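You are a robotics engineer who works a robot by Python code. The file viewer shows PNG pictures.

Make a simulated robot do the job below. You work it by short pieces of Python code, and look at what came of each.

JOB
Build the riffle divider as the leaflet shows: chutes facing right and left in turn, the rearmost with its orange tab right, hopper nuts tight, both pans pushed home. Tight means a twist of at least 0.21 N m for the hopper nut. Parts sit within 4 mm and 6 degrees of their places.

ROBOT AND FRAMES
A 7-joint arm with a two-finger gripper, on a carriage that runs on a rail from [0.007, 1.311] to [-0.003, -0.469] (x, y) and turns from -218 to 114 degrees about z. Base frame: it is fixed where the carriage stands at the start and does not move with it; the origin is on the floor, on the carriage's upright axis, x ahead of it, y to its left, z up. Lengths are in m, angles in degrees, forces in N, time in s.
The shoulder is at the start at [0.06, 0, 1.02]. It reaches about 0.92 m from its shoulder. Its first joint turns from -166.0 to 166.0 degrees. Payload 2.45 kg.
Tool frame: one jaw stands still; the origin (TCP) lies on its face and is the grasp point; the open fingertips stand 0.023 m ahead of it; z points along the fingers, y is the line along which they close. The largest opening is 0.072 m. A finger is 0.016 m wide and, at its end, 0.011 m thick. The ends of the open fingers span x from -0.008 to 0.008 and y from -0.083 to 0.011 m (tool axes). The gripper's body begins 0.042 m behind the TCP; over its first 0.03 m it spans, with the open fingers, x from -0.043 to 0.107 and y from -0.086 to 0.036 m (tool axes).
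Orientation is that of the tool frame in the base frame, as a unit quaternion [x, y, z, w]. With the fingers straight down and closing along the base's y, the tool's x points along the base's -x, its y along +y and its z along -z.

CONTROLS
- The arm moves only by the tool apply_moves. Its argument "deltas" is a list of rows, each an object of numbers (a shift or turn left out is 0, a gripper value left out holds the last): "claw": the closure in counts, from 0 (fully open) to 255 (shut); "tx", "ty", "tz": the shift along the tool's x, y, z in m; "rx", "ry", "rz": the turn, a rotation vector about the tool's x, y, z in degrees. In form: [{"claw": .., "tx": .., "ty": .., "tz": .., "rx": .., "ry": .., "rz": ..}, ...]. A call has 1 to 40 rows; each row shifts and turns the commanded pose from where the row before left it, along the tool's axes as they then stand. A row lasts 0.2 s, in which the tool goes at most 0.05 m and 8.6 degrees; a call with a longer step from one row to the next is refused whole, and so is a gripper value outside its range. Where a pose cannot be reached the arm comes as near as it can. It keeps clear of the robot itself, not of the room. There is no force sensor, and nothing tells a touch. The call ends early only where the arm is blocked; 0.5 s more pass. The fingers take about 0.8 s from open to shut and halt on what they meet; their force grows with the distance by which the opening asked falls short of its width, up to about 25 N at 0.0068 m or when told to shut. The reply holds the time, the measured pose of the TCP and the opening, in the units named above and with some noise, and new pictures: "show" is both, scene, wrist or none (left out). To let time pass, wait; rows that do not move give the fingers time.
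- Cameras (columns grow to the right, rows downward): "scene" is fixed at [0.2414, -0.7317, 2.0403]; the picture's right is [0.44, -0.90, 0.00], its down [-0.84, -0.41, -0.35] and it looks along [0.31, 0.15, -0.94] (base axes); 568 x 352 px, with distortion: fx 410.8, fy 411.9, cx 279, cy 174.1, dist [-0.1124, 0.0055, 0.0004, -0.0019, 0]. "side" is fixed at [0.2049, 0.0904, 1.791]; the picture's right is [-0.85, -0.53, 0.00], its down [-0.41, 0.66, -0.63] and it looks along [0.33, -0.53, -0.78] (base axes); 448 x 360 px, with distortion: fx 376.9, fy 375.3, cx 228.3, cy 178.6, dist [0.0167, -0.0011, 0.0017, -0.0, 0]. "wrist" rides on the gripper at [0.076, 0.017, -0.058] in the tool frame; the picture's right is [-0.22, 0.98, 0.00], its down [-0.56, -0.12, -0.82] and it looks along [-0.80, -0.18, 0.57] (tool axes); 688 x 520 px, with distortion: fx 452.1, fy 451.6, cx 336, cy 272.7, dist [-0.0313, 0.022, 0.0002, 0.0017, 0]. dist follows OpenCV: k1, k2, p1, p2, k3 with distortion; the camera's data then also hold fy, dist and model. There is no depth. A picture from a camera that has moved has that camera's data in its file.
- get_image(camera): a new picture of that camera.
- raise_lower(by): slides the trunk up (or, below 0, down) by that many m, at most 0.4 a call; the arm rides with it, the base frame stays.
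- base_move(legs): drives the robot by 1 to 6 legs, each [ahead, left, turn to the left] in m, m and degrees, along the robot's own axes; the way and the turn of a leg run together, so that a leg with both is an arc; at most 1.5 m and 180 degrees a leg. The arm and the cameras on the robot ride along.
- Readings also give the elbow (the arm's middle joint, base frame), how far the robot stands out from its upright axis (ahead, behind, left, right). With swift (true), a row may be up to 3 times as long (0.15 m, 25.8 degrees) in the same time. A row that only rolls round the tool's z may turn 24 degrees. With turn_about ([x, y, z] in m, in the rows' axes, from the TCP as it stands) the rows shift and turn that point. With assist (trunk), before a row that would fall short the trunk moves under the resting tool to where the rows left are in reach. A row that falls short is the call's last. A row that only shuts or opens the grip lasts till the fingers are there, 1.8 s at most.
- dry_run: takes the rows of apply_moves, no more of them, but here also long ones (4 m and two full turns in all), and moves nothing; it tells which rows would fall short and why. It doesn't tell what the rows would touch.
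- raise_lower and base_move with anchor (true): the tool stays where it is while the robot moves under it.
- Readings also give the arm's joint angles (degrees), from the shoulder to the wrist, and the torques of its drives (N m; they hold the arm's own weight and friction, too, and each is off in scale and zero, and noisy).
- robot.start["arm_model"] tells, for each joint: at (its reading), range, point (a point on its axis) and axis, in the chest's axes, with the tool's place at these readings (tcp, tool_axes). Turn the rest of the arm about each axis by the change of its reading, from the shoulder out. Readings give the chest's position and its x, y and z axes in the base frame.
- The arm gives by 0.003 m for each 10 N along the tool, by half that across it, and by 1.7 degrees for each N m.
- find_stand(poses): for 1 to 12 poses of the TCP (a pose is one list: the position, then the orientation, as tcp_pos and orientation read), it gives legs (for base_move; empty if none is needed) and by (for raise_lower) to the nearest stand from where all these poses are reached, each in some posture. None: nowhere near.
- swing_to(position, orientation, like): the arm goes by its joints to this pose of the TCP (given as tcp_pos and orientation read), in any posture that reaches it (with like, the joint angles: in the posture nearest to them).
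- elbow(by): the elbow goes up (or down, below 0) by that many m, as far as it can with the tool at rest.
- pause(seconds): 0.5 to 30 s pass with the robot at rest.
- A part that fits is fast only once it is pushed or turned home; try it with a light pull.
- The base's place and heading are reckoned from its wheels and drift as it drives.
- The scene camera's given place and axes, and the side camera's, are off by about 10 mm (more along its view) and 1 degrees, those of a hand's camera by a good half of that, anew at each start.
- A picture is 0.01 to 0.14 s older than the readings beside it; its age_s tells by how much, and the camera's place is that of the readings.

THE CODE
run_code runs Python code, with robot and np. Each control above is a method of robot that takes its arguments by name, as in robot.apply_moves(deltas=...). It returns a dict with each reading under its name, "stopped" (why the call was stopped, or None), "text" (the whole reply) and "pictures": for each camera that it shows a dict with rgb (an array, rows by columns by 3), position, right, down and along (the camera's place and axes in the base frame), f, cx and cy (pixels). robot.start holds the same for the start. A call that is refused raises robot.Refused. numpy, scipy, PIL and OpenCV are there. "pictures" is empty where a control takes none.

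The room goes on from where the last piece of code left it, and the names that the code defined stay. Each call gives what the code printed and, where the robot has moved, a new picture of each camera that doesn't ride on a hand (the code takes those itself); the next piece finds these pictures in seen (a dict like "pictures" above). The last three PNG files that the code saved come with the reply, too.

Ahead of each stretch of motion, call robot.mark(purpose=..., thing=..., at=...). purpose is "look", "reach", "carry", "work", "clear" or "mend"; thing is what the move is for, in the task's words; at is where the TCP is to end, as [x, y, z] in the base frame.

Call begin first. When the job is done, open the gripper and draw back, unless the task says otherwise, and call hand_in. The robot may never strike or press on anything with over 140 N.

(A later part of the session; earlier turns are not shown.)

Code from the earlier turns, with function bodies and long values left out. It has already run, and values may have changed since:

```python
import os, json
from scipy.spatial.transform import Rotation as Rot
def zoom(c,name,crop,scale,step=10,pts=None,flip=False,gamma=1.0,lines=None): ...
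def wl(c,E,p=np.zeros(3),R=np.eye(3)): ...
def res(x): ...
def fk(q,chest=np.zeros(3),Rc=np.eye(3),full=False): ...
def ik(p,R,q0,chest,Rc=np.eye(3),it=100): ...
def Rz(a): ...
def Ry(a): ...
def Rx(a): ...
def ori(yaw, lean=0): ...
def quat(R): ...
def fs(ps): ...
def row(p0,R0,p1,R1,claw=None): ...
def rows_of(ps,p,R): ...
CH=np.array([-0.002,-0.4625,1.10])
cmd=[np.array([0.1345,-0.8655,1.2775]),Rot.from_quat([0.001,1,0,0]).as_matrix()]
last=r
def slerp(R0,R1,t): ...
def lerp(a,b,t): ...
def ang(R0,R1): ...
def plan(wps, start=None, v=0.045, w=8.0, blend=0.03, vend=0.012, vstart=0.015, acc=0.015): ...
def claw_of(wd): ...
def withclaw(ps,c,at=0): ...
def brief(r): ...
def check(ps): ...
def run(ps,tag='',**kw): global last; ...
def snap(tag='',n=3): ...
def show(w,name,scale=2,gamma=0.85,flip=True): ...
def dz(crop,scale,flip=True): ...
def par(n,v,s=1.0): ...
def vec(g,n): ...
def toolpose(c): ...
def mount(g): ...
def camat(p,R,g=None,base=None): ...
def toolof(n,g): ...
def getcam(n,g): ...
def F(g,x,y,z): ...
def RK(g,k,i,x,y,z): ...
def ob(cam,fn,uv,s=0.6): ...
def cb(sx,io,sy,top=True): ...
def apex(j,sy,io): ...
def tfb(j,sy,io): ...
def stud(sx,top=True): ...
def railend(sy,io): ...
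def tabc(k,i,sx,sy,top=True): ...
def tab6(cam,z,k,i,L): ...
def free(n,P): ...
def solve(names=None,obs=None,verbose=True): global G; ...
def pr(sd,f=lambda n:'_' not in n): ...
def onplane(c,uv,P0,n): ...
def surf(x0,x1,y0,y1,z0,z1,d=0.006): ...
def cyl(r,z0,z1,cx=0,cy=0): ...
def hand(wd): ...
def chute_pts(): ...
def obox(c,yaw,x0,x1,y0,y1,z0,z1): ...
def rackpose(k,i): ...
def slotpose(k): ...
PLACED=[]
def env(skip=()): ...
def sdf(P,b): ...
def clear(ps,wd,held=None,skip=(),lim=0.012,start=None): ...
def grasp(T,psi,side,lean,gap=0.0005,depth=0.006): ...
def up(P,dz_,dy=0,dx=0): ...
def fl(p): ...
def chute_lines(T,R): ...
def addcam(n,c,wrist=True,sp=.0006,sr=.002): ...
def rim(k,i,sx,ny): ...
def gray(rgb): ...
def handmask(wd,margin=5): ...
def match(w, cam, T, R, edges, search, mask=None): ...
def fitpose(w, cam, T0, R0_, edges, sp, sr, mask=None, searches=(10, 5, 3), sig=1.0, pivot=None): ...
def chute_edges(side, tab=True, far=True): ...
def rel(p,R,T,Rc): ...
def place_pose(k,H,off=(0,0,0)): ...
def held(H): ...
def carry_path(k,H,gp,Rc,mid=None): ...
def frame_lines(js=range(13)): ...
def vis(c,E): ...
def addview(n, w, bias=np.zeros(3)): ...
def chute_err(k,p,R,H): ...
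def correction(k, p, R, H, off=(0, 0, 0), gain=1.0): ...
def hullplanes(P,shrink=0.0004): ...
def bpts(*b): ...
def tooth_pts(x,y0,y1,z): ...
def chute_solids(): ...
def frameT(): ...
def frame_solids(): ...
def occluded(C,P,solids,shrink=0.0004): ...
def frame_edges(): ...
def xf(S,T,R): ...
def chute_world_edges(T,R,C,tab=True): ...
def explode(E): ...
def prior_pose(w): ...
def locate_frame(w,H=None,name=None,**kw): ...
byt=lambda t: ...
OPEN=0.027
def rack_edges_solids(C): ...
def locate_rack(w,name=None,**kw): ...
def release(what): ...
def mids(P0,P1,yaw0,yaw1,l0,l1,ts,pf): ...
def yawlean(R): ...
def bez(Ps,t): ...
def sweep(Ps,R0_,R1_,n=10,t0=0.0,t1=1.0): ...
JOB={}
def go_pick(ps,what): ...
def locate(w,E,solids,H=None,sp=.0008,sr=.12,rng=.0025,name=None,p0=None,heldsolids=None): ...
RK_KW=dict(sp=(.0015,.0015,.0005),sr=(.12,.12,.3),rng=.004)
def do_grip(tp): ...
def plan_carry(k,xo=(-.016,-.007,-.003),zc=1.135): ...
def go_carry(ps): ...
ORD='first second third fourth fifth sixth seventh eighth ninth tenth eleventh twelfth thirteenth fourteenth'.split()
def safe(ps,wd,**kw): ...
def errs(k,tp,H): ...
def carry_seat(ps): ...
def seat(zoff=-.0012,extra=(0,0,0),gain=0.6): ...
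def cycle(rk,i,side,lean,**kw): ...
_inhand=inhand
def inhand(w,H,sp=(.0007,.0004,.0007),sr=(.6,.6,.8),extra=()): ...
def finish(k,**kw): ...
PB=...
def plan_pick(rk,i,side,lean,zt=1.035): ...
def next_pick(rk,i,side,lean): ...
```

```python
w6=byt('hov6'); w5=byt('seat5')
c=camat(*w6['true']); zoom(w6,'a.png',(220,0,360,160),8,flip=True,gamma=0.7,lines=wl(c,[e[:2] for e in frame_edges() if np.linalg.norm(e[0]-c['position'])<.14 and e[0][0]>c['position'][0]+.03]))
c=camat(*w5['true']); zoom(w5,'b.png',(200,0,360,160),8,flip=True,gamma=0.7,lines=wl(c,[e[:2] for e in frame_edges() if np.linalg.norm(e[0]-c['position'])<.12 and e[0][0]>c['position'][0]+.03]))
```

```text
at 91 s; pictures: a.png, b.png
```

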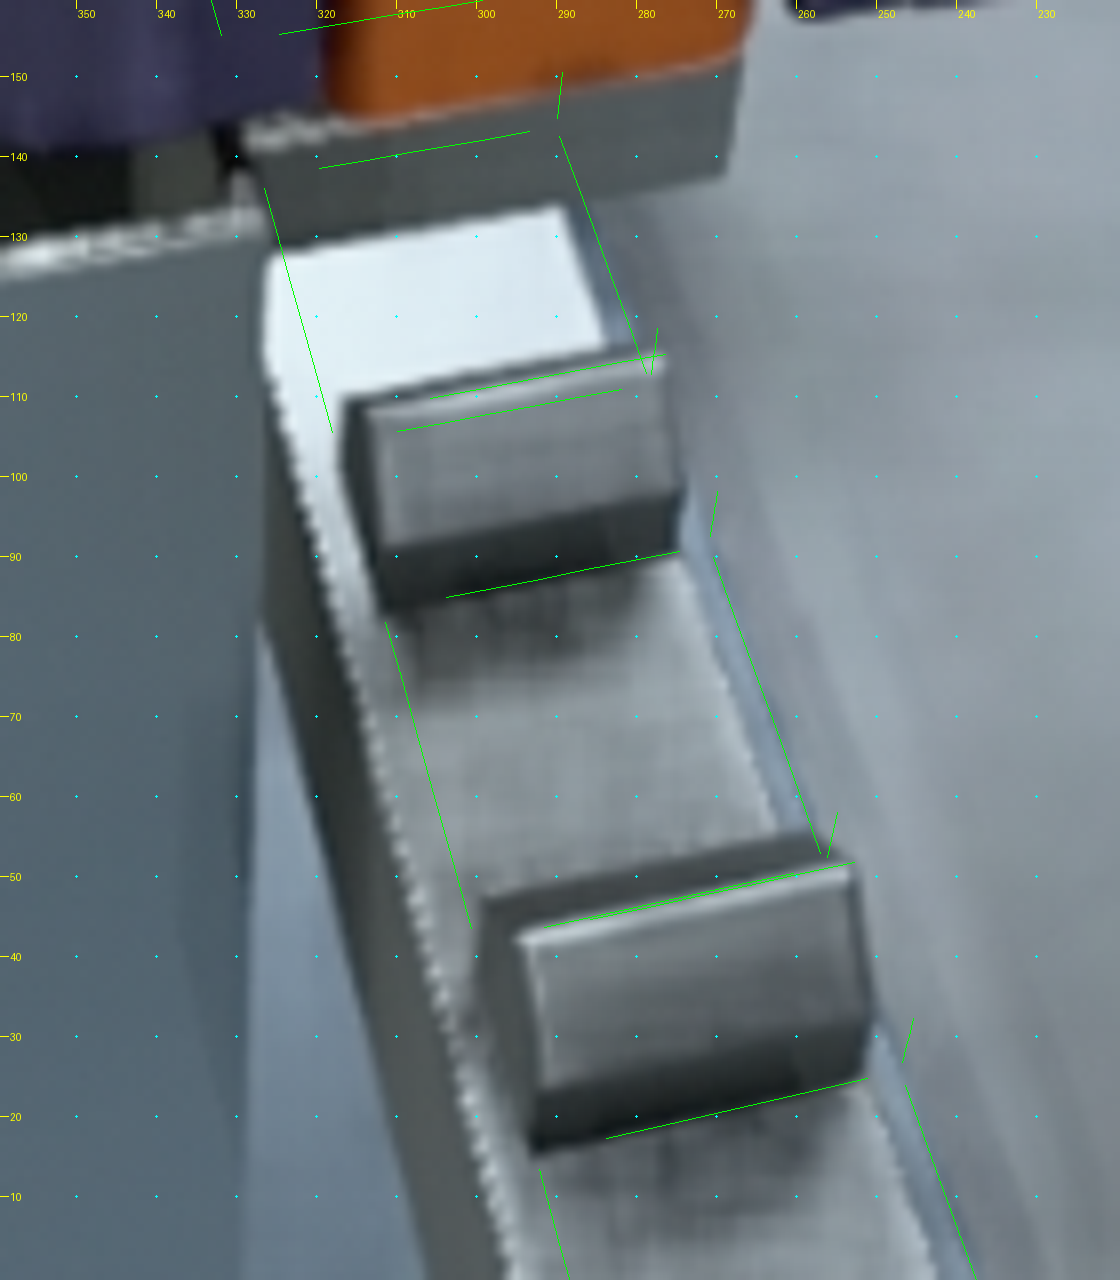

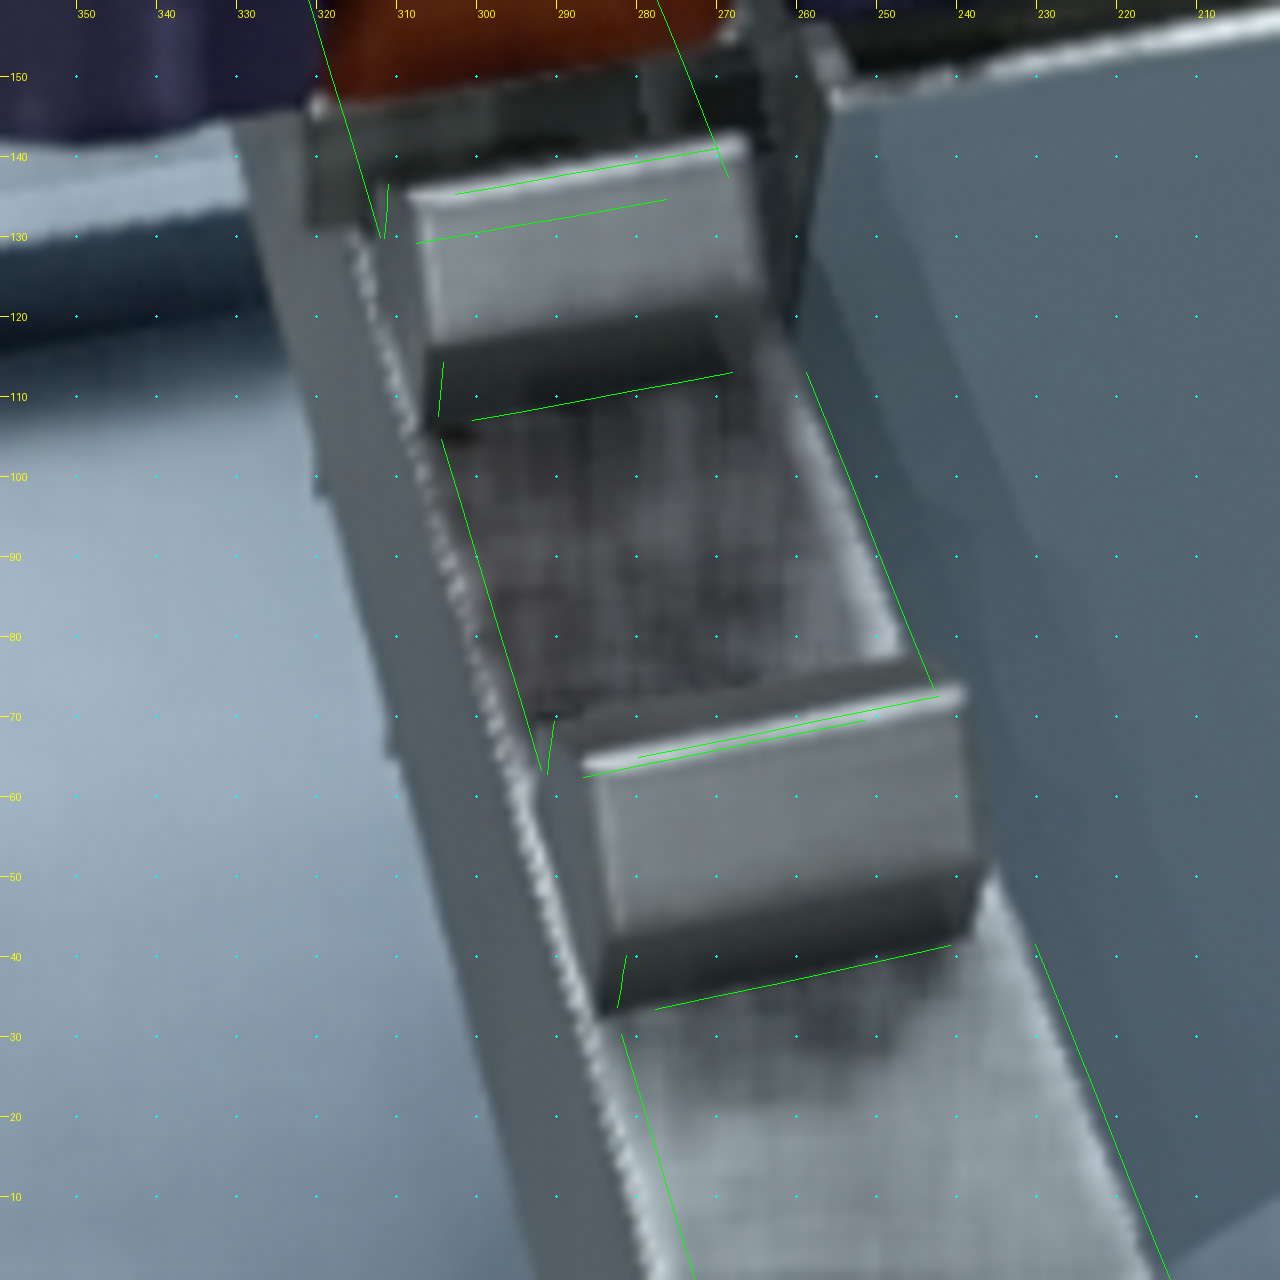

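```python
c=camat(*w6['true']); zoom(w6,'a.png',(240,290,530,430),5,flip=True,gamma=0.8,lines=wl(c,vis(c,frame_lines([]))))
c=camat(*w5['true']); zoom(w5,'b.png',(240,270,530,450),5,flip=True,gamma=0.8,lines=wl(c,vis(c,frame_lines([]))))
zoom(w5,'c.png',(0,330,200,440),6,flip=True,gamma=0.8,lines=wl(c,vis(c,frame_lines([]))))
```

```text
at 91 s; pictures: a.png, b.png, c.png
```

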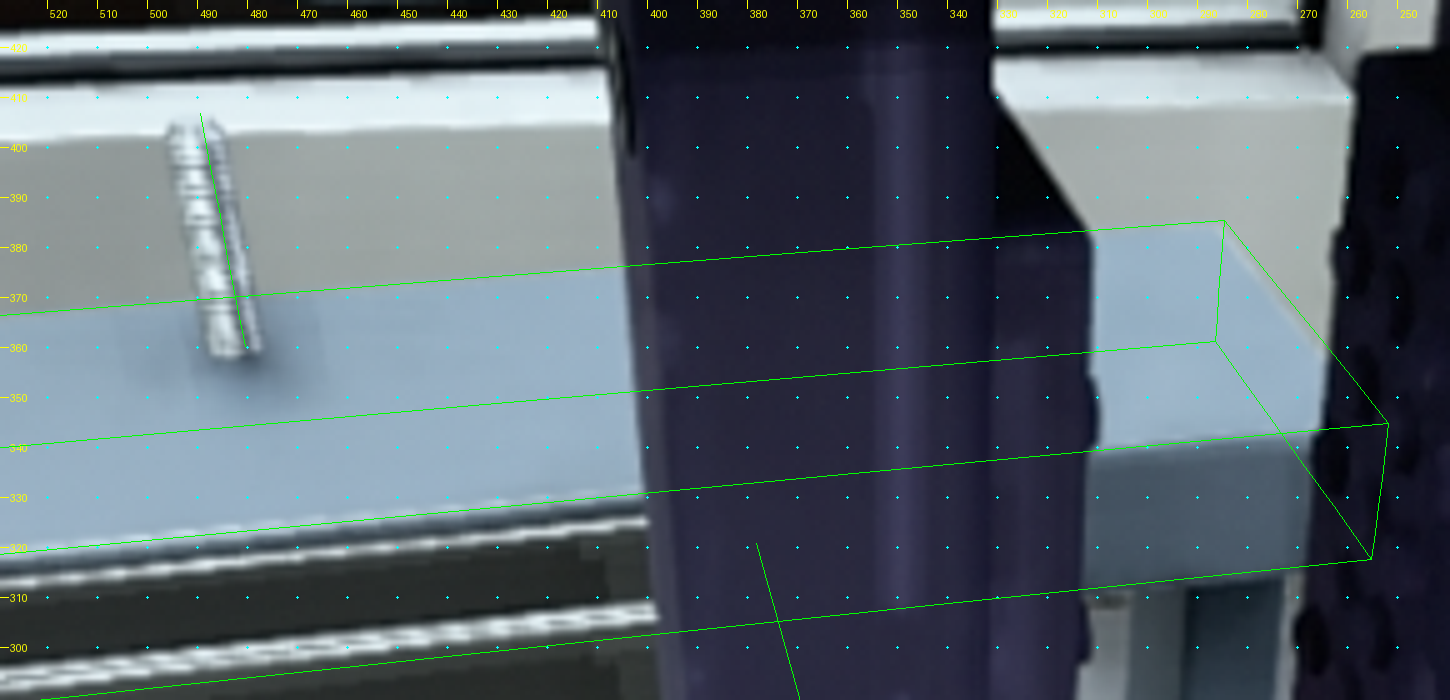

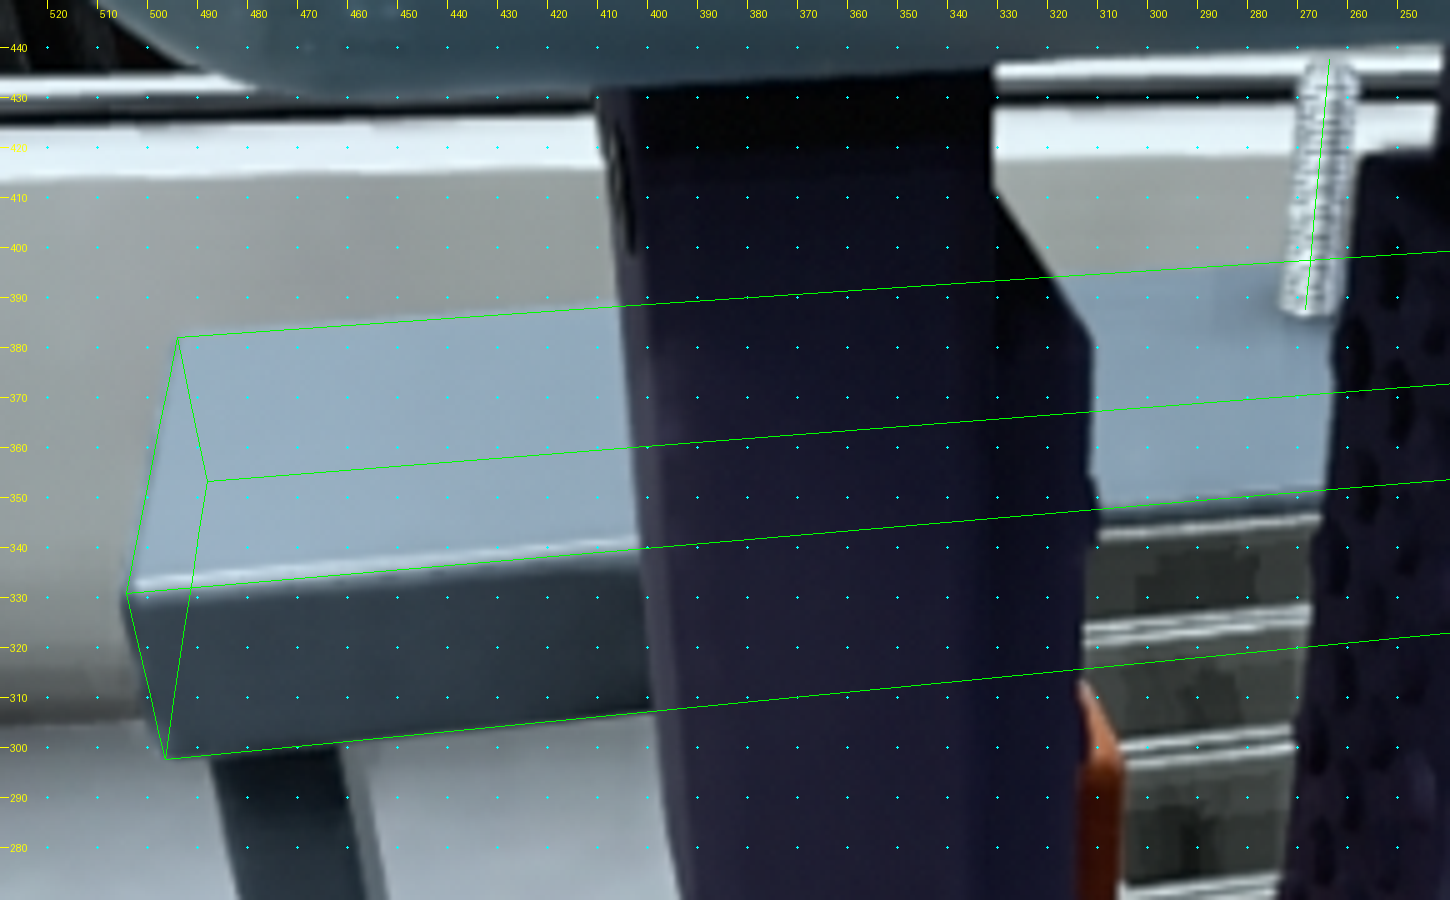

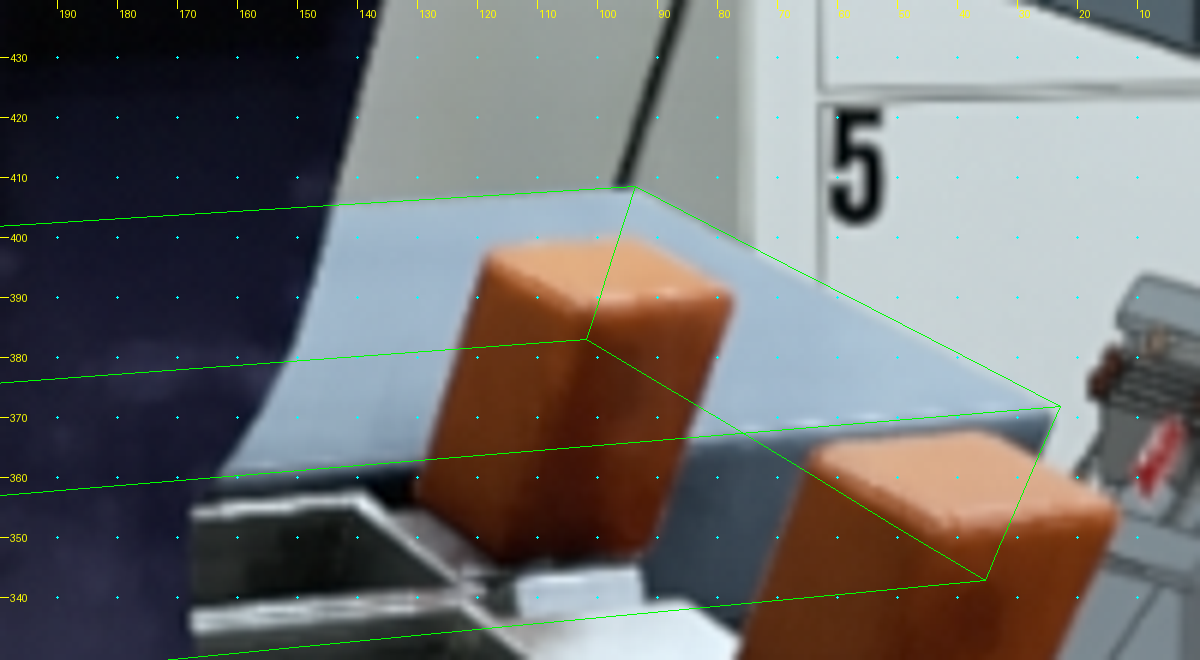

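```python
addview('hov6',w6); addview('seat5',w5)
z=dz((220,0,360,160),8)
for j,L in [(6,[(367,412),(668,358),(381,615),(679,553)]),(7,[(516,938),(853,870),(529,1158),(866,1079)])]:
    for fn,a_ in zip([apex(j,-1,'i'),apex(j,-1,'o'),tfb(j,-1,'i'),tfb(j,-1,'o')],L): ob('hov6',fn,z(*a_),.7)
z=dz((240,290,530,430),5); ob('hov6',stud(1),z(193,120),1); ob('hov6',stud(1,False),z(236,348),.7); ob('hov6',cb(1,'o',-1),z(1217,220),1)
z=dz((200,0,360,160),8)
for fn,a_ in [(apex(5,1,'o'),(408,196)),(apex(5,1,'i'),(746,142)),(tfb(5,1,'o'),(427,428)),(apex(6,1,'o'),(582,764)),(apex(6,1,'i'),(965,690)),(tfb(6,1,'o'),(598,1020)),(tfb(6,1,'i'),(970,937))]: ob('seat5',fn,z(*a_),.7)
z=dz((240,270,530,450),5)
for fn,a_ in [(stud(1),(1330,60)),(stud(1,False),(1310,307)),(cb(1,'o',1),(173,335)),(cb(1,'i',1),(122,592)),(cb(1,'i',1,False),(160,758))]: ob('seat5',fn,z(*a_),1)
z=dz((0,330,200,440),6); ob('seat5',cb(1,'i',-1),z(1058,408),1); ob('seat5',cb(1,'o',-1),z(632,186),1)
old=dict(G); sd=solve(); pr(sd)
for n in ['hov0','hov6','seat5']:
    w_=byt(n); p,R=toolof(n,G); print(n,'true-cmd',np.round((p-w_['cmd'][0])*1000,1),np.round(Rot.from_matrix(R@w_['cmd'][1].T).as_rotvec(degrees=True),2))
def frame_edges():
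    g=G; E=[]; zt=g['ztop']; r=.0002
    for s in(-1,1):
        xi,xo,hw=s*(g['xi']+r),s*(g['xo']-r),g['hw']-r
        E+=[([x,-hw+.003,z],[x,hw-.003,z],'step',30) for x in(xi,xo) for z in(zt-r,zt-g['cbt']+r)]
        E+=[([xi+s*.003,t*hw,zt-r],[xo-s*.003,t*hw,zt-r],'step',10) for t in(-1,1)]
        E+=[([x,t*hw,zt-.003],[x,t*hw,zt-g['cbt']+.003],'step',4) for t in(-1,1) for x in(xi,xo)]
        for j in range(14):
            x=(6.5-j)*g['pitch']; E+=[([x-.004,s*g['yro'],g['zr']],[x+.004,s*g['yro'],g['zr']],'step',2)]
        for j in range(13):
            x=(6-j)*g['pitch']; a,b=s*(g['yti']+.001),s*(g['yro']-.001); zr=g['zr']; tt=g['tt']
            E+=[([x,a,zr+g['th']-.0002],[x,b,zr+g['th']-.0002],'ridge',4),([x-tt,a,zr],[x-tt,b,zr],'step',4)]
            for y in(s*g['yti'],s*g['yro']):
                E+=[([x-tt,y,zr+.0003],[x-tt,y,zr+.0025],'step',2),([x-tt+.0004,y,zr+.0033],[x-.0006,y,zr+g['th']-.0006],'step',3)]
        E+=[([s*g['xs'],t*.0029,zt+.004],[s*g['xs'],t*.0029,g['zs']-.003],'step',4) for t in(-1,1)]
    T,R=frameT(); return [(R@np.array(a)+T,R@np.array(b)+T,k,n) for a,b,k,n in E]
def locate_frame(w,H=None,name=None,**kw):
    S=frame_solids()
    for k in PLACED:
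        if w['tag'][:3] in('hov','sea') and w['tag'].lstrip('hovseat').isdigit() and k>=int(w['tag'].lstrip('hovseat')): continue
        T,ps=slotpose(k); S+=xf(chute_solids(),T,Rz(ps))
    return locate(w,frame_edges(),S,H,name=name,**kw)
Hn={k:(np.array([0,-.006,.007]),ori(0,l).T@Rz(0 if k%2==0 else 180)) for k,l in enumerate([18,10,12,0,0,0,0])}
for k in range(7):
    for t in('hov','seat'):
        print(t,k,end=' '); locate_frame(byt(t+str(k)),Hn[k],'a.png' if (t,k)==('hov',6) else None,sp=(.001,.0008,.0007))
```

```text
{'v2': 0.98, 'v1': 0.98, 'start2': 0.38, 'S': 0.46, 'D': 0.44, 'W0': 0.45, 'T': 0.34, 'pre0': 0.91, 'hov0': 1.05, 'top0': 0.79, 'hov6': 0.41, 'seat5': 0.42}
fx 0.6900(0.6); fy -0.5441(0.4); fyaw 0.1009(1.3); ztop 0.9621(0.6); xi 0.1206(0.2); xo 0.1737(0.4); hw 0.1091(0.2); cbt 0.0152(0.3); zr 0.9556(0.6); yri 0.0470(0.3); yro 0.0579(0.1); pitch 0.0170(0.0); th 0.0062(0.1); tt 0.0030(0.1); yti 0.0481(0.1); xs 0.1603(0.4); zs 0.9864(0.6); zb 0.7920(1000.0); Bx 0.6733(0.7); By -0.3731(0.5); Byaw -0.0792(2.8); Ax 0.6851(1.2); Ay -0.1601(1.0); Ayaw -0.0658(4.8); rp 0.0420(0.1); zt 0.9077(0.7); tx 0.0055(0.1); ty 0.0062(0.1); tabh 0.0196(0.1); cl 0.1135(0.5); cl0 0.0080(1000.0); cl1 0.0900(1000.0); lw 0.0049(0.5); cw 0.0080(0.0); hp0 -0.0060(0.5); hr0 0.0006(1.1); hp1 0.0005(0.3); hr1 0.0109(1.3); hp2 0.0019(0.6); hr2 -0.0134(1.4); fw 0.0076(0.1); frec 0.0007(0.2); fz1 -0.0308(0.5); fz2 -0.0236(0.5); fz3 0.0065(0.6); ca 0.0087(0.1); cb 0.0993(0.5); cwo 0.0079(0.1)
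hov0 true-cmd [ 1.6 -0.9 -0.6] [ 0.27 -0.14 -0.15]
hov6 true-cmd [-0.5 -1.1 -1.6] [-0.13  0.09 -0.1 ]
seat5 true-cmd [ 0.9 -1.  -0.8] [-0.09 -0.04 -0.1 ]
hov 0 locate: n 52/63 med 0.54 px, from prior mm [ 0.3 -0.  -0.9] (sd [0.5 0.2 0.3]); true-cmd mm [ 1.7 -1.  -1.3] deg [ 0.22 -0.1  -0.15]
seat 0 locate: n 62/74 med 1.02 px, from prior mm [ 0.6 -0.9 -0.5] (sd [0.3 0.1 0.2]); true-cmd mm [ 1.3 -1.3 -0.6] deg [ 0.07 -0.02 -0.31]
hov 1 locate: n 66/73 med 0.79 px, from prior mm [ 0.3 -1.5 -0.3] (sd [0.4 0.2 0.3]); true-cmd mm [ 0.5 -1.8 -1.4] deg [0.1  0.02 0.03]
seat 1 locate: n 51/53 med 0.57 px, from prior mm [ 0.8 -1.1 -0. ] (sd [0.4 0.2 0.3]); true-cmd mm [ 1.1 -1.9 -0.2] deg [0.14 0.1  0.16]
hov 2 locate: n 62/73 med 0.79 px, from prior mm [ 0.6 -1.3  0.4] (sd [0.3 0.2 0.4]); true-cmd mm [ 0.6 -1.1  0.2] deg [-0.08  0.36 -0.4 ]
seat 2 locate: n 49/63 med 0.64 px, from prior mm [ 0.5 -1.   0.6] (sd [0.3 0.2 0.3]); true-cmd mm [ 0.1 -1.5  0.6] deg [-0.01  0.21 -0.24]
hov 3 locate: n 76/80 med 0.47 px, from prior mm [ 1.2 -1.3 -0.4] (sd [0.2 0.2 0.3]); true-cmd mm [ 2.9 -2.1 -1.1] deg [-0.01  0.22  0.04]
seat 3 locate: n 61/64 med 0.78 px, from prior mm [ 0.1 -1.1  0.6] (sd [0.3 0.2 0.3]); true-cmd mm [ 1.6 -1.5  0.1] deg [-0.08 -0.1   0.02]
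hov 4 locate: n 80/88 med 0.56 px, from prior mm [-0.3 -0.6 -0.1] (sd [0.2 0.1 0.3]); true-cmd mm [ 0.4 -1.4 -0.9] deg [-0.03  0.11 -0.18]
seat 4 locate: n 66/74 med 0.68 px, from prior mm [ 0.1 -0.6  0.2] (sd [0.2 0.1 0.3]); true-cmd mm [-0.1 -0.9  0. ] deg [-0.15  0.37  0.06]
hov 5 locate: n 79/90 med 0.50 px, from prior mm [-0.2 -0.2 -0. ] (sd [0.2 0.2 0.3]); true-cmd mm [ 1.  -0.9 -1.4] deg [ 0.14 -0.03 -0.03]
seat 5 locate: n 70/78 med 0.53 px, from prior mm [ 0.3 -0.2  0.6] (sd [0.3 0.2 0.3]); true-cmd mm [ 0.7 -0.9 -0.4] deg [-0.06 -0.02 -0.07]
hov 6 locate: n 90/97 med 0.45 px, from prior mm [-0.5 -0.6 -0.3] (sd [0.2 0.1 0.3]); true-cmd mm [-0.5 -0.9 -1.3] deg [-0.15  0.15 -0.12]
seat 6 locate: n 74/83 med 0.54 px, from prior mm [-0.5 -0.4  0.2] (sd [0.2 0.1 0.3]); true-cmd mm [-0.1 -0.8 -1. ] deg [0.19 0.19 0.12]
at 91 s; pictures: a.png
```

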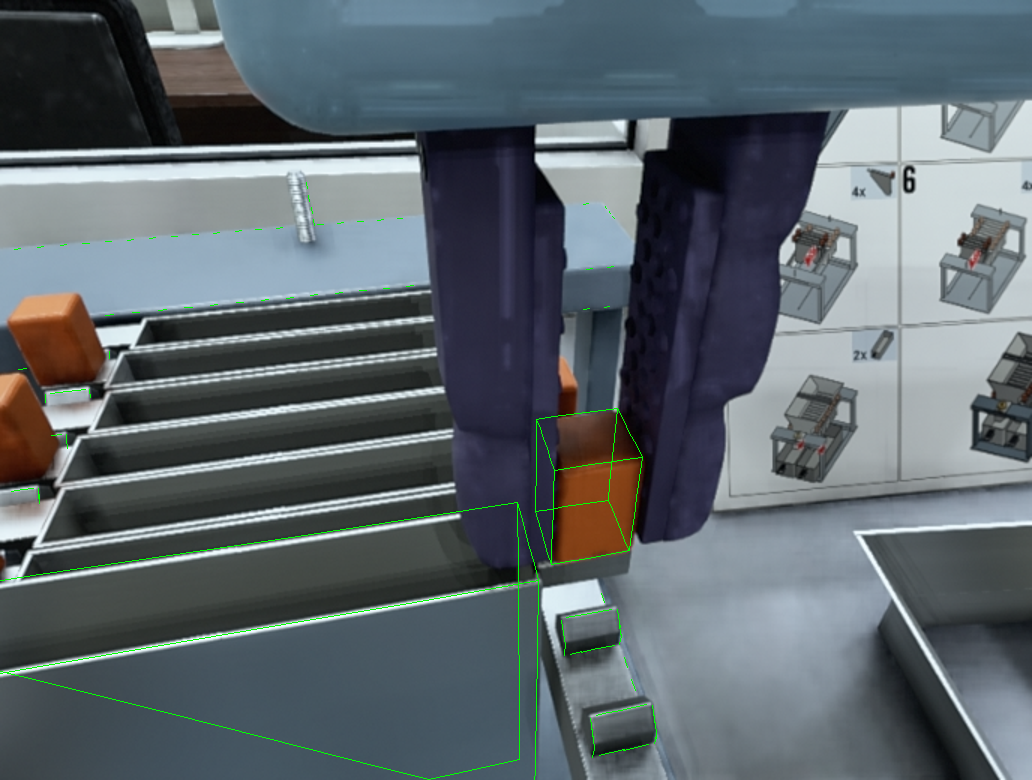

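```python
BIAS={0:np.array([.0004,-.0011,-.001]),1:np.array([.0013,-.0012,-.0012])}
w=cycle('A',4,-1,-15)
```

```text
open 1 rows t 91.6 tcp [ 0.7054 -0.5913  0.9875] err(mm) [ 0.6 -0.3 -1.6] rot(deg) [0.34 0.13 0.04] grip 0.0273 q [25.3, 59.5, 31.2, 63.0, -50.5, 76.3, -22.3] tq [0.54, -27.17, 2.67, -6.85, -0.48, -0.4, -0.35] chest z 1.100 stopped None
25 reach 0.693;  | at grasp: reach 0.686; 
pre7 25 rows t 97.1 tcp [ 0.7197 -0.172   0.9423] err(mm) [-0.5 -0.8 -2. ] rot(deg) [ 0.04 -0.06 -0.04] grip 0.0273 q [-8.7, 70.3, 44.4, 55.7, -77.9, 70.0, -142.6] tq [-0.69, -28.89, 4.98, -4.93, -0.02, -0.29, -0.19] chest z 1.100 stopped None
locate: n 107/122 med 0.17 px, from prior mm [ 1.8 -1.   0.1] (sd [0.2 0.2 0.3]); true-cmd mm [ 2.  -1.2 -1.1] deg [ 0.01 -0.26  0.01]
grip7 4 rows t 98.6 tcp [ 0.7212 -0.1702  0.9157] err(mm) [ 0.1 -2.2 -0.2] rot(deg) [-0.17  0.03 -0.06] grip 0.0126 q [-9.6, 73.0, 43.4, 54.1, -77.9, 68.6, -142.1] tq [-0.66, -28.73, 4.89, -4.61, 0.0, -0.22, -0.22] chest z 1.100 stopped None
in hand: n 37 med 0.32 px; shift mm [0.1 0.  0.3] (sd [0.2 0.4 0.4]) turn deg [-0.06 -0.04  0.09] (sd [0.27 0.12 0.16])
[ 0.0018 -0.006   0.0074] [-0.0643 -0.036   0.0908]
30 all: reach 0.703; held-rail1 1.2@25, held-rail-1 2.2@25, held-bodyk6 6.1@25, held-tabk6 8.4@25 
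   cruise: reach 0.703;  | every row is in reach
hov7 30 rows t 105.0 tcp [ 0.6753 -0.4868  1.0033] err(mm) [ 0.3 -1.3 -2.3] rot(deg) [ 0.34 -0.09 -0.06] grip 0.0119 q [13.5, 58.9, 27.0, 60.7, -52.6, 96.4, -23.4] tq [-1.02, -28.05, 2.78, -6.31, 0.1, 0.24, -0.18] chest z 1.100 stopped None
in hand: n 44 med 0.26 px; shift mm [-0.1 -0.  -0.1] (sd [0.1 0.3 0.2]) turn deg [-0.18 -0.02  0.1 ] (sd [0.27 0.12 0.16])
locate: n 56/57 med 0.38 px, from prior mm [ 0.6 -1.4 -0.1] (sd [0.2 0.2 0.3]); true-cmd mm [ 1.2 -2.  -1.7] deg [0.26 0.04 0.04]
near lug [-3.1 -2.  15.3] far lug [-2.8 -2.  14.5] outlet [-3.1 -1.4 15.2]
move [  3.1   2.6 -16.6] [-0.26 -0.05 -0.08]
seat7 4 rows t 106.3 tcp [ 0.6777 -0.484   0.9879] err(mm) [-0.5 -1.1 -1.2] rot(deg) [ 0.04 -0.2   0.1 ] grip 0.0119 q [13.0, 60.1, 26.7, 61.0, -52.4, 94.3, -21.8] tq [-1.68, -27.7, 3.29, -5.77, 0.11, 0.21, -0.2] chest z 1.100 stopped None
in hand: n 44 med 0.28 px; shift mm [-0.1 -0.  -0. ] (sd [0.1 0.3 0.2]) turn deg [-0.16 -0.03  0.04] (sd [0.27 0.12 0.16])
locate: n 35/37 med 0.43 px, from prior mm [ 0.6 -0.8  0.3] (sd [0.4 0.2 0.3]); true-cmd mm [ 0.3 -1.6 -0.5] deg [ 0.13 -0.2   0.11]
near lug [-0.4  0.6 -0. ] far lug [-0.   0.6 -0.4] outlet [-0.   0.8 -0.1]
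at 106 s; pictures: scene, side, c.png, a.png, b.png
```

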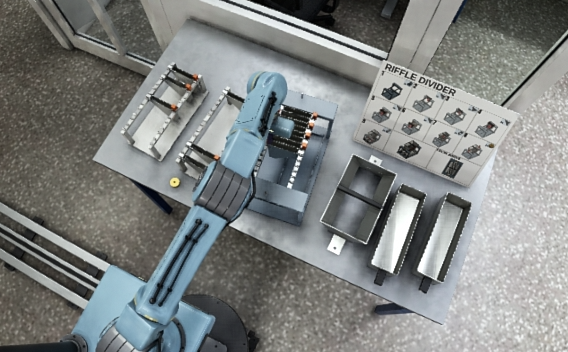

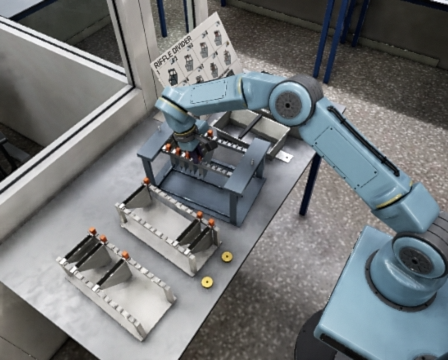

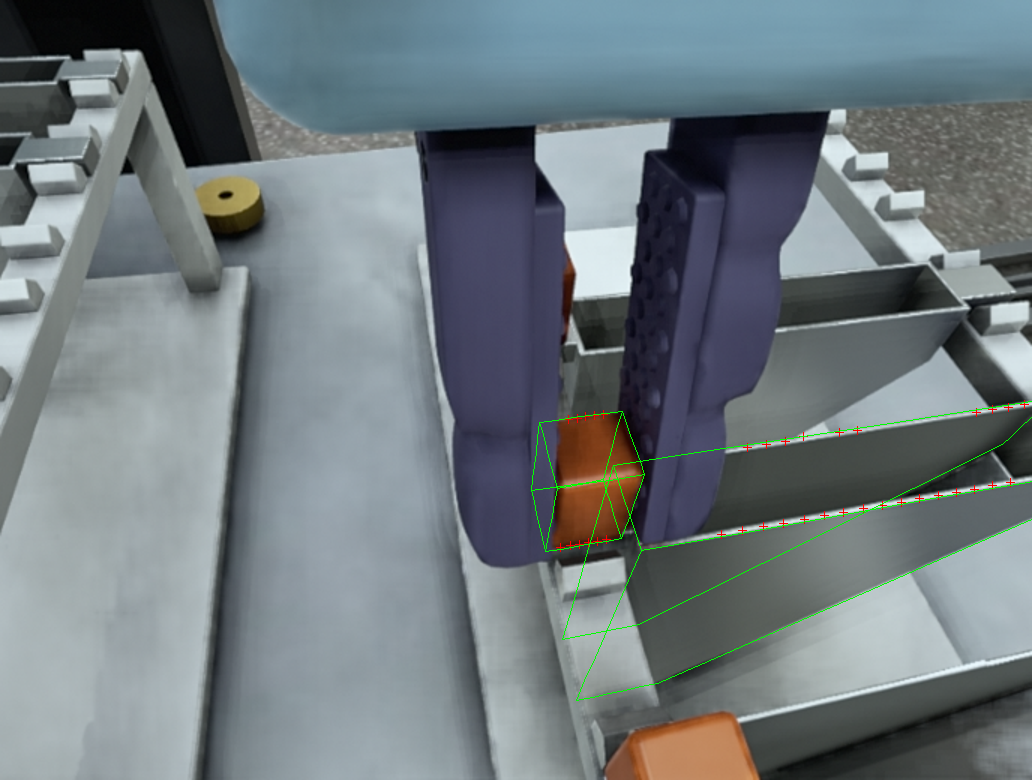

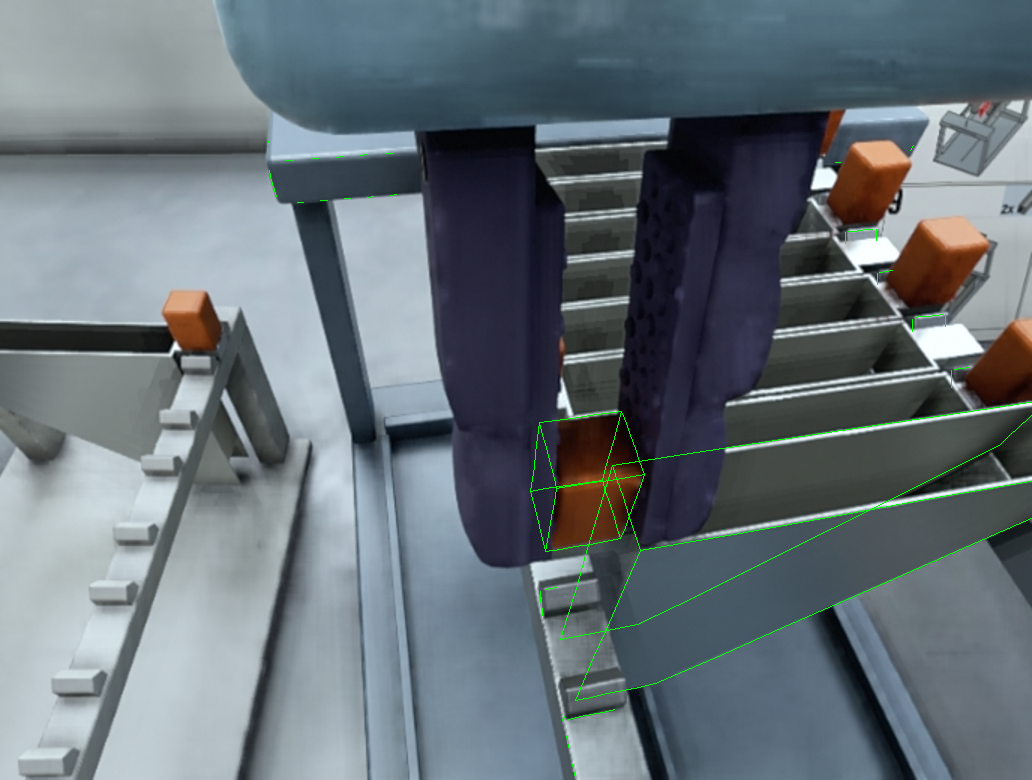

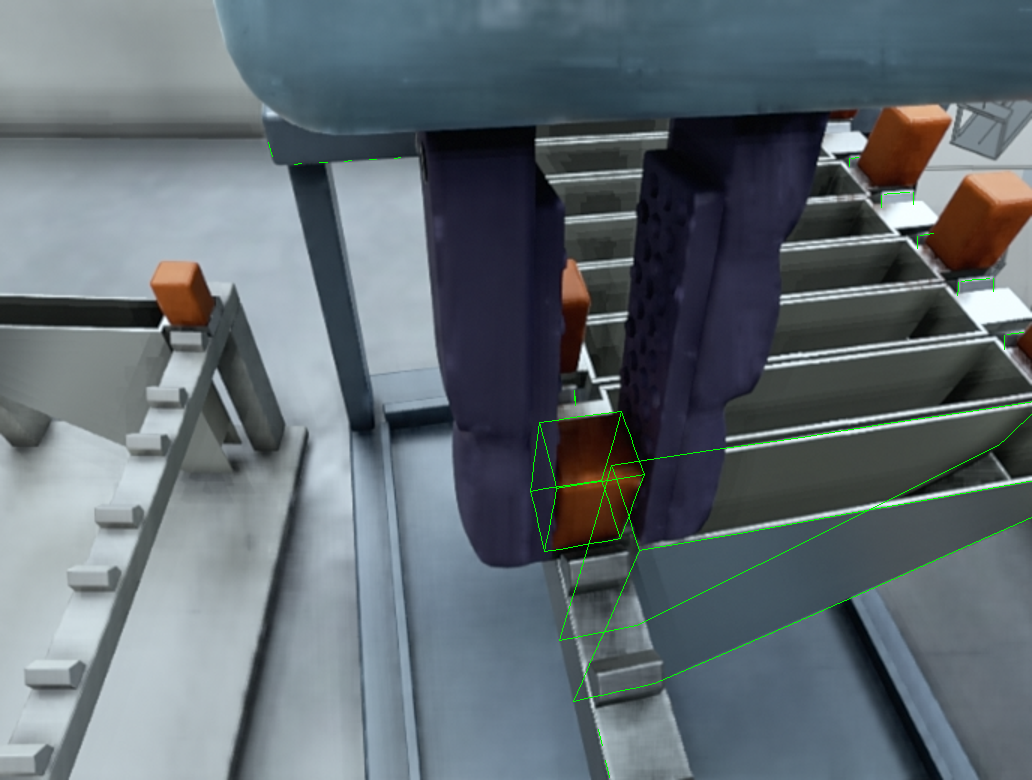

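```python
T,psi=rackpose('B',1); g_=grasp(T,psi,1,0); print(clear([g_],OPEN,start=up(g_,.03),skip=('B1','rack'),lim=.03))
T,psi=rackpose('B',0); g_=grasp(T,psi,1,0); print(clear([g_],OPEN,start=up(g_,.03),skip=('B0','rack'),lim=.03))
for l in(-20,-25,-30):
    T,psi=rackpose('B',6); g_=grasp(T,psi,-1,l); print(l,clear([g_],OPEN,start=up(g_,.03),skip=('B6','rack'),lim=.03))
w=cycle('B',1,1,0)
```

```text
reach 0.542; housing-bar-1 5.7@0, housing-post-11 22.3@0, fix-bodyB0 27.0@0, fix-tabB0 28.6@0
reach 0.501; housing-bar-1 4.5@0, housing-post-11 7.6@0, fix-bodyB1 27.0@0, fix-tabB1 28.6@0
-20 reach 0.678; housing-bar1 5.0@0, cam-post11 14.3@0, cam-bar1 14.3@0, fix-bar1 20.3@0, wrist-bar1 20.7@0, housing-post11 20.8@0, fix-post11 21.7@0, wrist-post11 29.0@0
-25 reach 0.663; housing-bar1 9.4@0, cam-post11 17.8@0, cam-bar1 17.8@0, fix-bar1 21.0@0, fix-post11 21.5@0, wrist-bar1 23.3@0, housing-post11 25.9@0
-30 reach 0.649; housing-bar1 14.3@0, cam-post11 20.7@0, cam-bar1 20.7@0, fix-post11 21.3@0, fix-bar1 21.9@0, wrist-bar1 27.0@0
open 1 rows t 106.8 tcp [ 0.6777 -0.4838  0.9879] err(mm) [-0.5 -0.9 -1.2] rot(deg) [ 0.16 -0.19  0.08] grip 0.0271 q [13.0, 60.0, 26.7, 61.0, -52.4, 94.3, -21.8] tq [-0.8, -27.61, 2.63, -5.85, 0.0, 0.32, -0.22] chest z 1.100 stopped None
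9 reach 0.648;  | at grasp: reach 0.542; housing-bar-1 5.7@0
pre8 9 rows t 109.1 tcp [ 0.5893 -0.3564  0.9443] err(mm) [-0.1 -1.2 -0.9] rot(deg) [ 0.23 -0.01 -0.05] grip 0.0271 q [7.3, 48.5, 28.5, 97.3, -44.8, 49.3, 28.6] tq [-1.72, -22.87, 3.22, -4.57, 0.15, 0.18, -0.29] chest z 1.100 stopped None
locate: n 104/113 med 0.35 px, from prior mm [ 1.  -0.3 -0. ] (sd [0.2 0.2 0.4]); true-cmd mm [ 1.5 -0.9 -0.6] deg [ 0.23 -0.02  0.08]
grip8 4 rows t 110.7 tcp [ 0.5893 -0.3599  0.9143] err(mm) [ 0.7 -1.1 -1.5] rot(deg) [-0.   -0.24  0.03] grip 0.0120 q [6.3, 51.1, 26.4, 97.9, -45.6, 45.4, 31.0] tq [-0.79, -23.11, 3.22, -3.87, 0.23, 0.07, -0.28] chest z 1.100 stopped None
in hand: n 43 med 0.13 px; shift mm [-0.4  0.   0.4] (sd [0.3 0.4 0.3]) turn deg [ 0.07  0.01 -0.24] (sd [0.25 0.12 0.22])
[ 0.0004 -0.006   0.0071] [ 0.0741  0.0071 -0.2359]
16 all: reach 0.635; held-rail1 0.9@11, held-rail-1 3.7@11, held-bodyk7 5.2@11, held-tabk7 7.1@11 
   cruise: reach 0.633;  | every row is in reach
hov8 16 rows t 114.4 tcp [ 0.6683 -0.5938  1.0046] err(mm) [ 1.9 -1.7 -1.2] rot(deg) [-0.04  0.01 -0.29] grip 0.0120 q [27.9, 52.8, 30.3, 74.5, -47.3, 70.5, -19.1] tq [-1.02, -25.87, 3.19, -6.1, 0.05, 0.16, -0.35] chest z 1.100 stopped None
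in hand: n 48 med 0.17 px; shift mm [-0.  0. -0.] (sd [0.2 0.3 0.2]) turn deg [-0.11  0.05 -0.08] (sd [0.25 0.12 0.22])
locate: n 90/110 med 0.37 px, from prior mm [ 0.1 -0.2 -0.1] (sd [0.2 0.1 0.3]); true-cmd mm [ 1.1 -1.1 -0.9] deg [-0.07  0.19 -0.12]
near lug [-2.5  1.3 16.1] far lug [-2.1  1.3 15.8] outlet [-2.8  1.1 16.1]
move [  2.8  -1.1 -17.3] [ 0.11 -0.13  0.12]
seat8 4 rows t 115.5 tcp [ 0.6707 -0.5943  0.9882] err(mm) [ 1.6 -1.1 -0.3] rot(deg) [-0.04  0.15  0.16] grip 0.0120 q [27.7, 54.4, 29.9, 74.3, -47.4, 68.7, -18.8] tq [-0.72, -25.4, 3.24, -5.33, 0.06, 0.09, -0.26] chest z 1.100 stopped None
in hand: n 48 med 0.23 px; shift mm [-0.  -0.  -0.1] (sd [0.2 0.3 0.2]) turn deg [-0.15  0.06 -0.24] (sd [0.25 0.12 0.23])
locate: n 75/93 med 0.40 px, from prior mm [ 0.1 -0.9  0.4] (sd [0.2 0.1 0.3]); true-cmd mm [ 0.8 -1.7 -0.3] deg [-0.18  0.25  0.27]
near lug [-0.1 -0.7 -0.7] far lug [-0.3 -0.7 -1.3] outlet [-0.5 -1.2 -0.8]
at 115 s; pictures: scene, side, c.png, a.png, b.png
```

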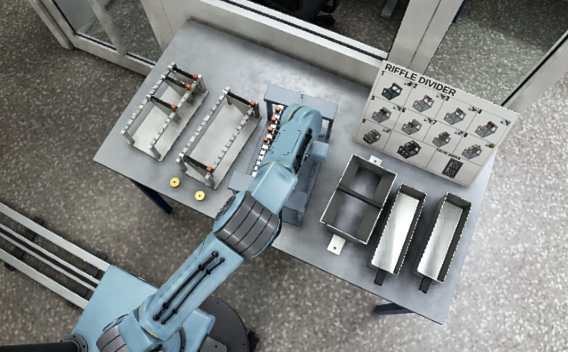

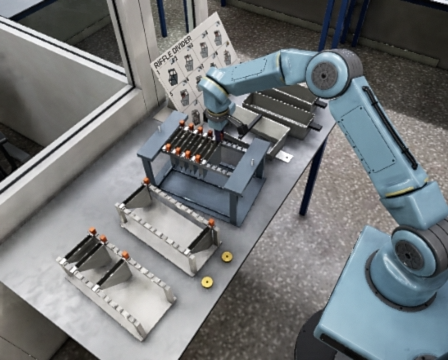

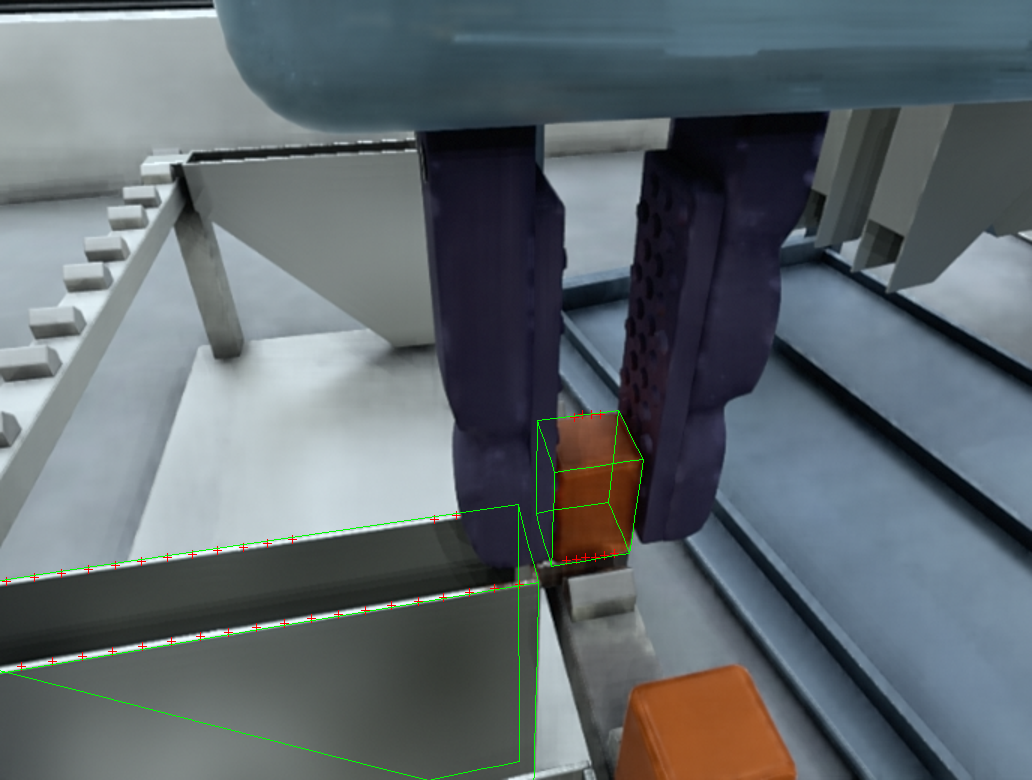

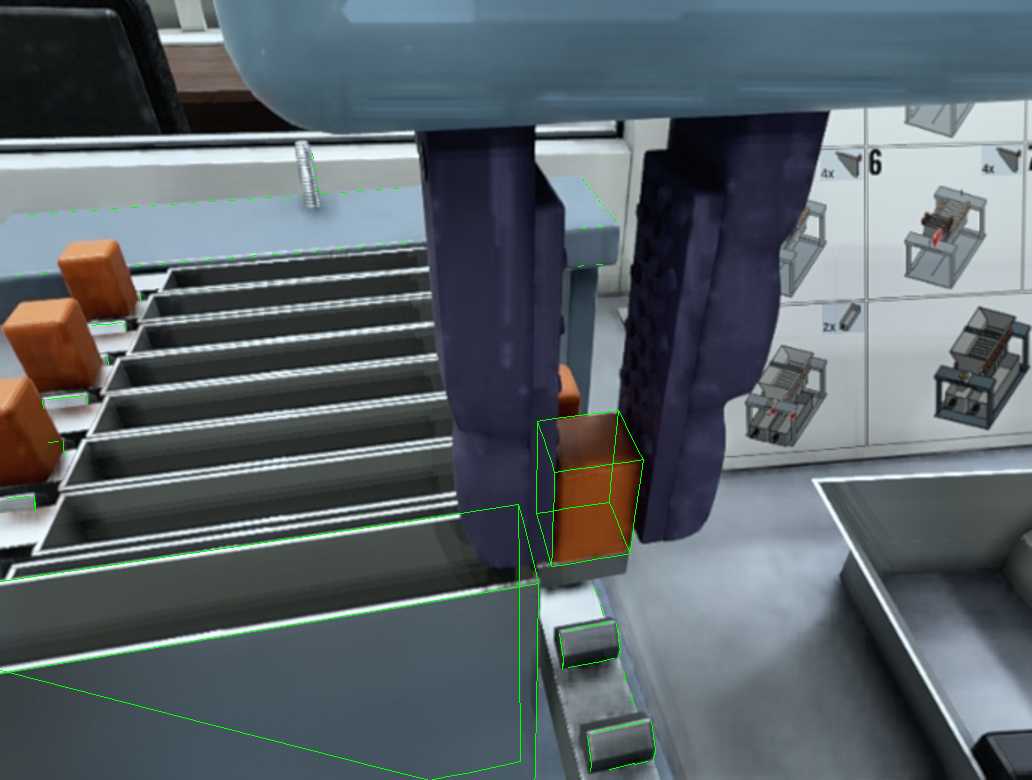

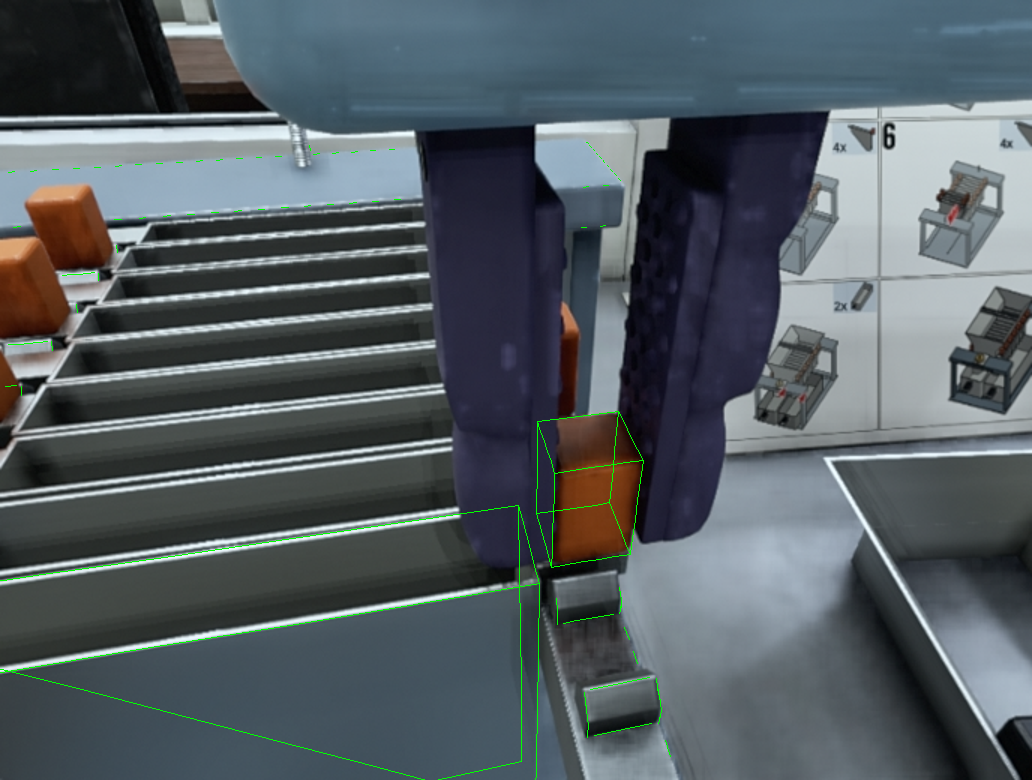

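```python
release('ninth chute'); PLACED.append(8)
ps=plan_pick('B',6,-1,-27); print(clear(ps[2:],OPEN,start=ps[1],lim=.03)); print(check(ps+[JOB['gp']]))
q=last['joint angles']
for e in ps+[JOB['gp']]: q,er=ik(e[0],e[1],q,CH)
print(np.round(q,1),er)
```

```text
open 1 rows t 116.0 tcp [ 0.6689 -0.5945  0.9872] err(mm) [-0.2 -1.3 -1.3] rot(deg) [-0.04  0.15  0.16] grip 0.0273 q [27.7, 54.4, 29.9, 74.4, -47.3, 68.6, -18.7] tq [-0.32, -25.07, 3.09, -6.11, -0.05, 0.03, -0.28] chest z 1.100 stopped None
25 reach 0.686; fix-tabB6 11.8@22 | at grasp: reach 0.657; housing-bar1 11.3@0
reach 0.686; fix-tabB6 11.8@22, mov-tabB6 16.6@22, fix-bar1 16.8@20, fix-tabk8 19.3@0, fix-post11 19.8@20, mov-tabk8 20.1@0, mov-tabk6 25.4@0, fix-tabk6 27.6@0
every row is in reach
[  12.1   70.2   42.6   65.4  -84.1   48.2 -139.5] 7.043084152948605e-06
at 116 s; pictures: scene, side
```

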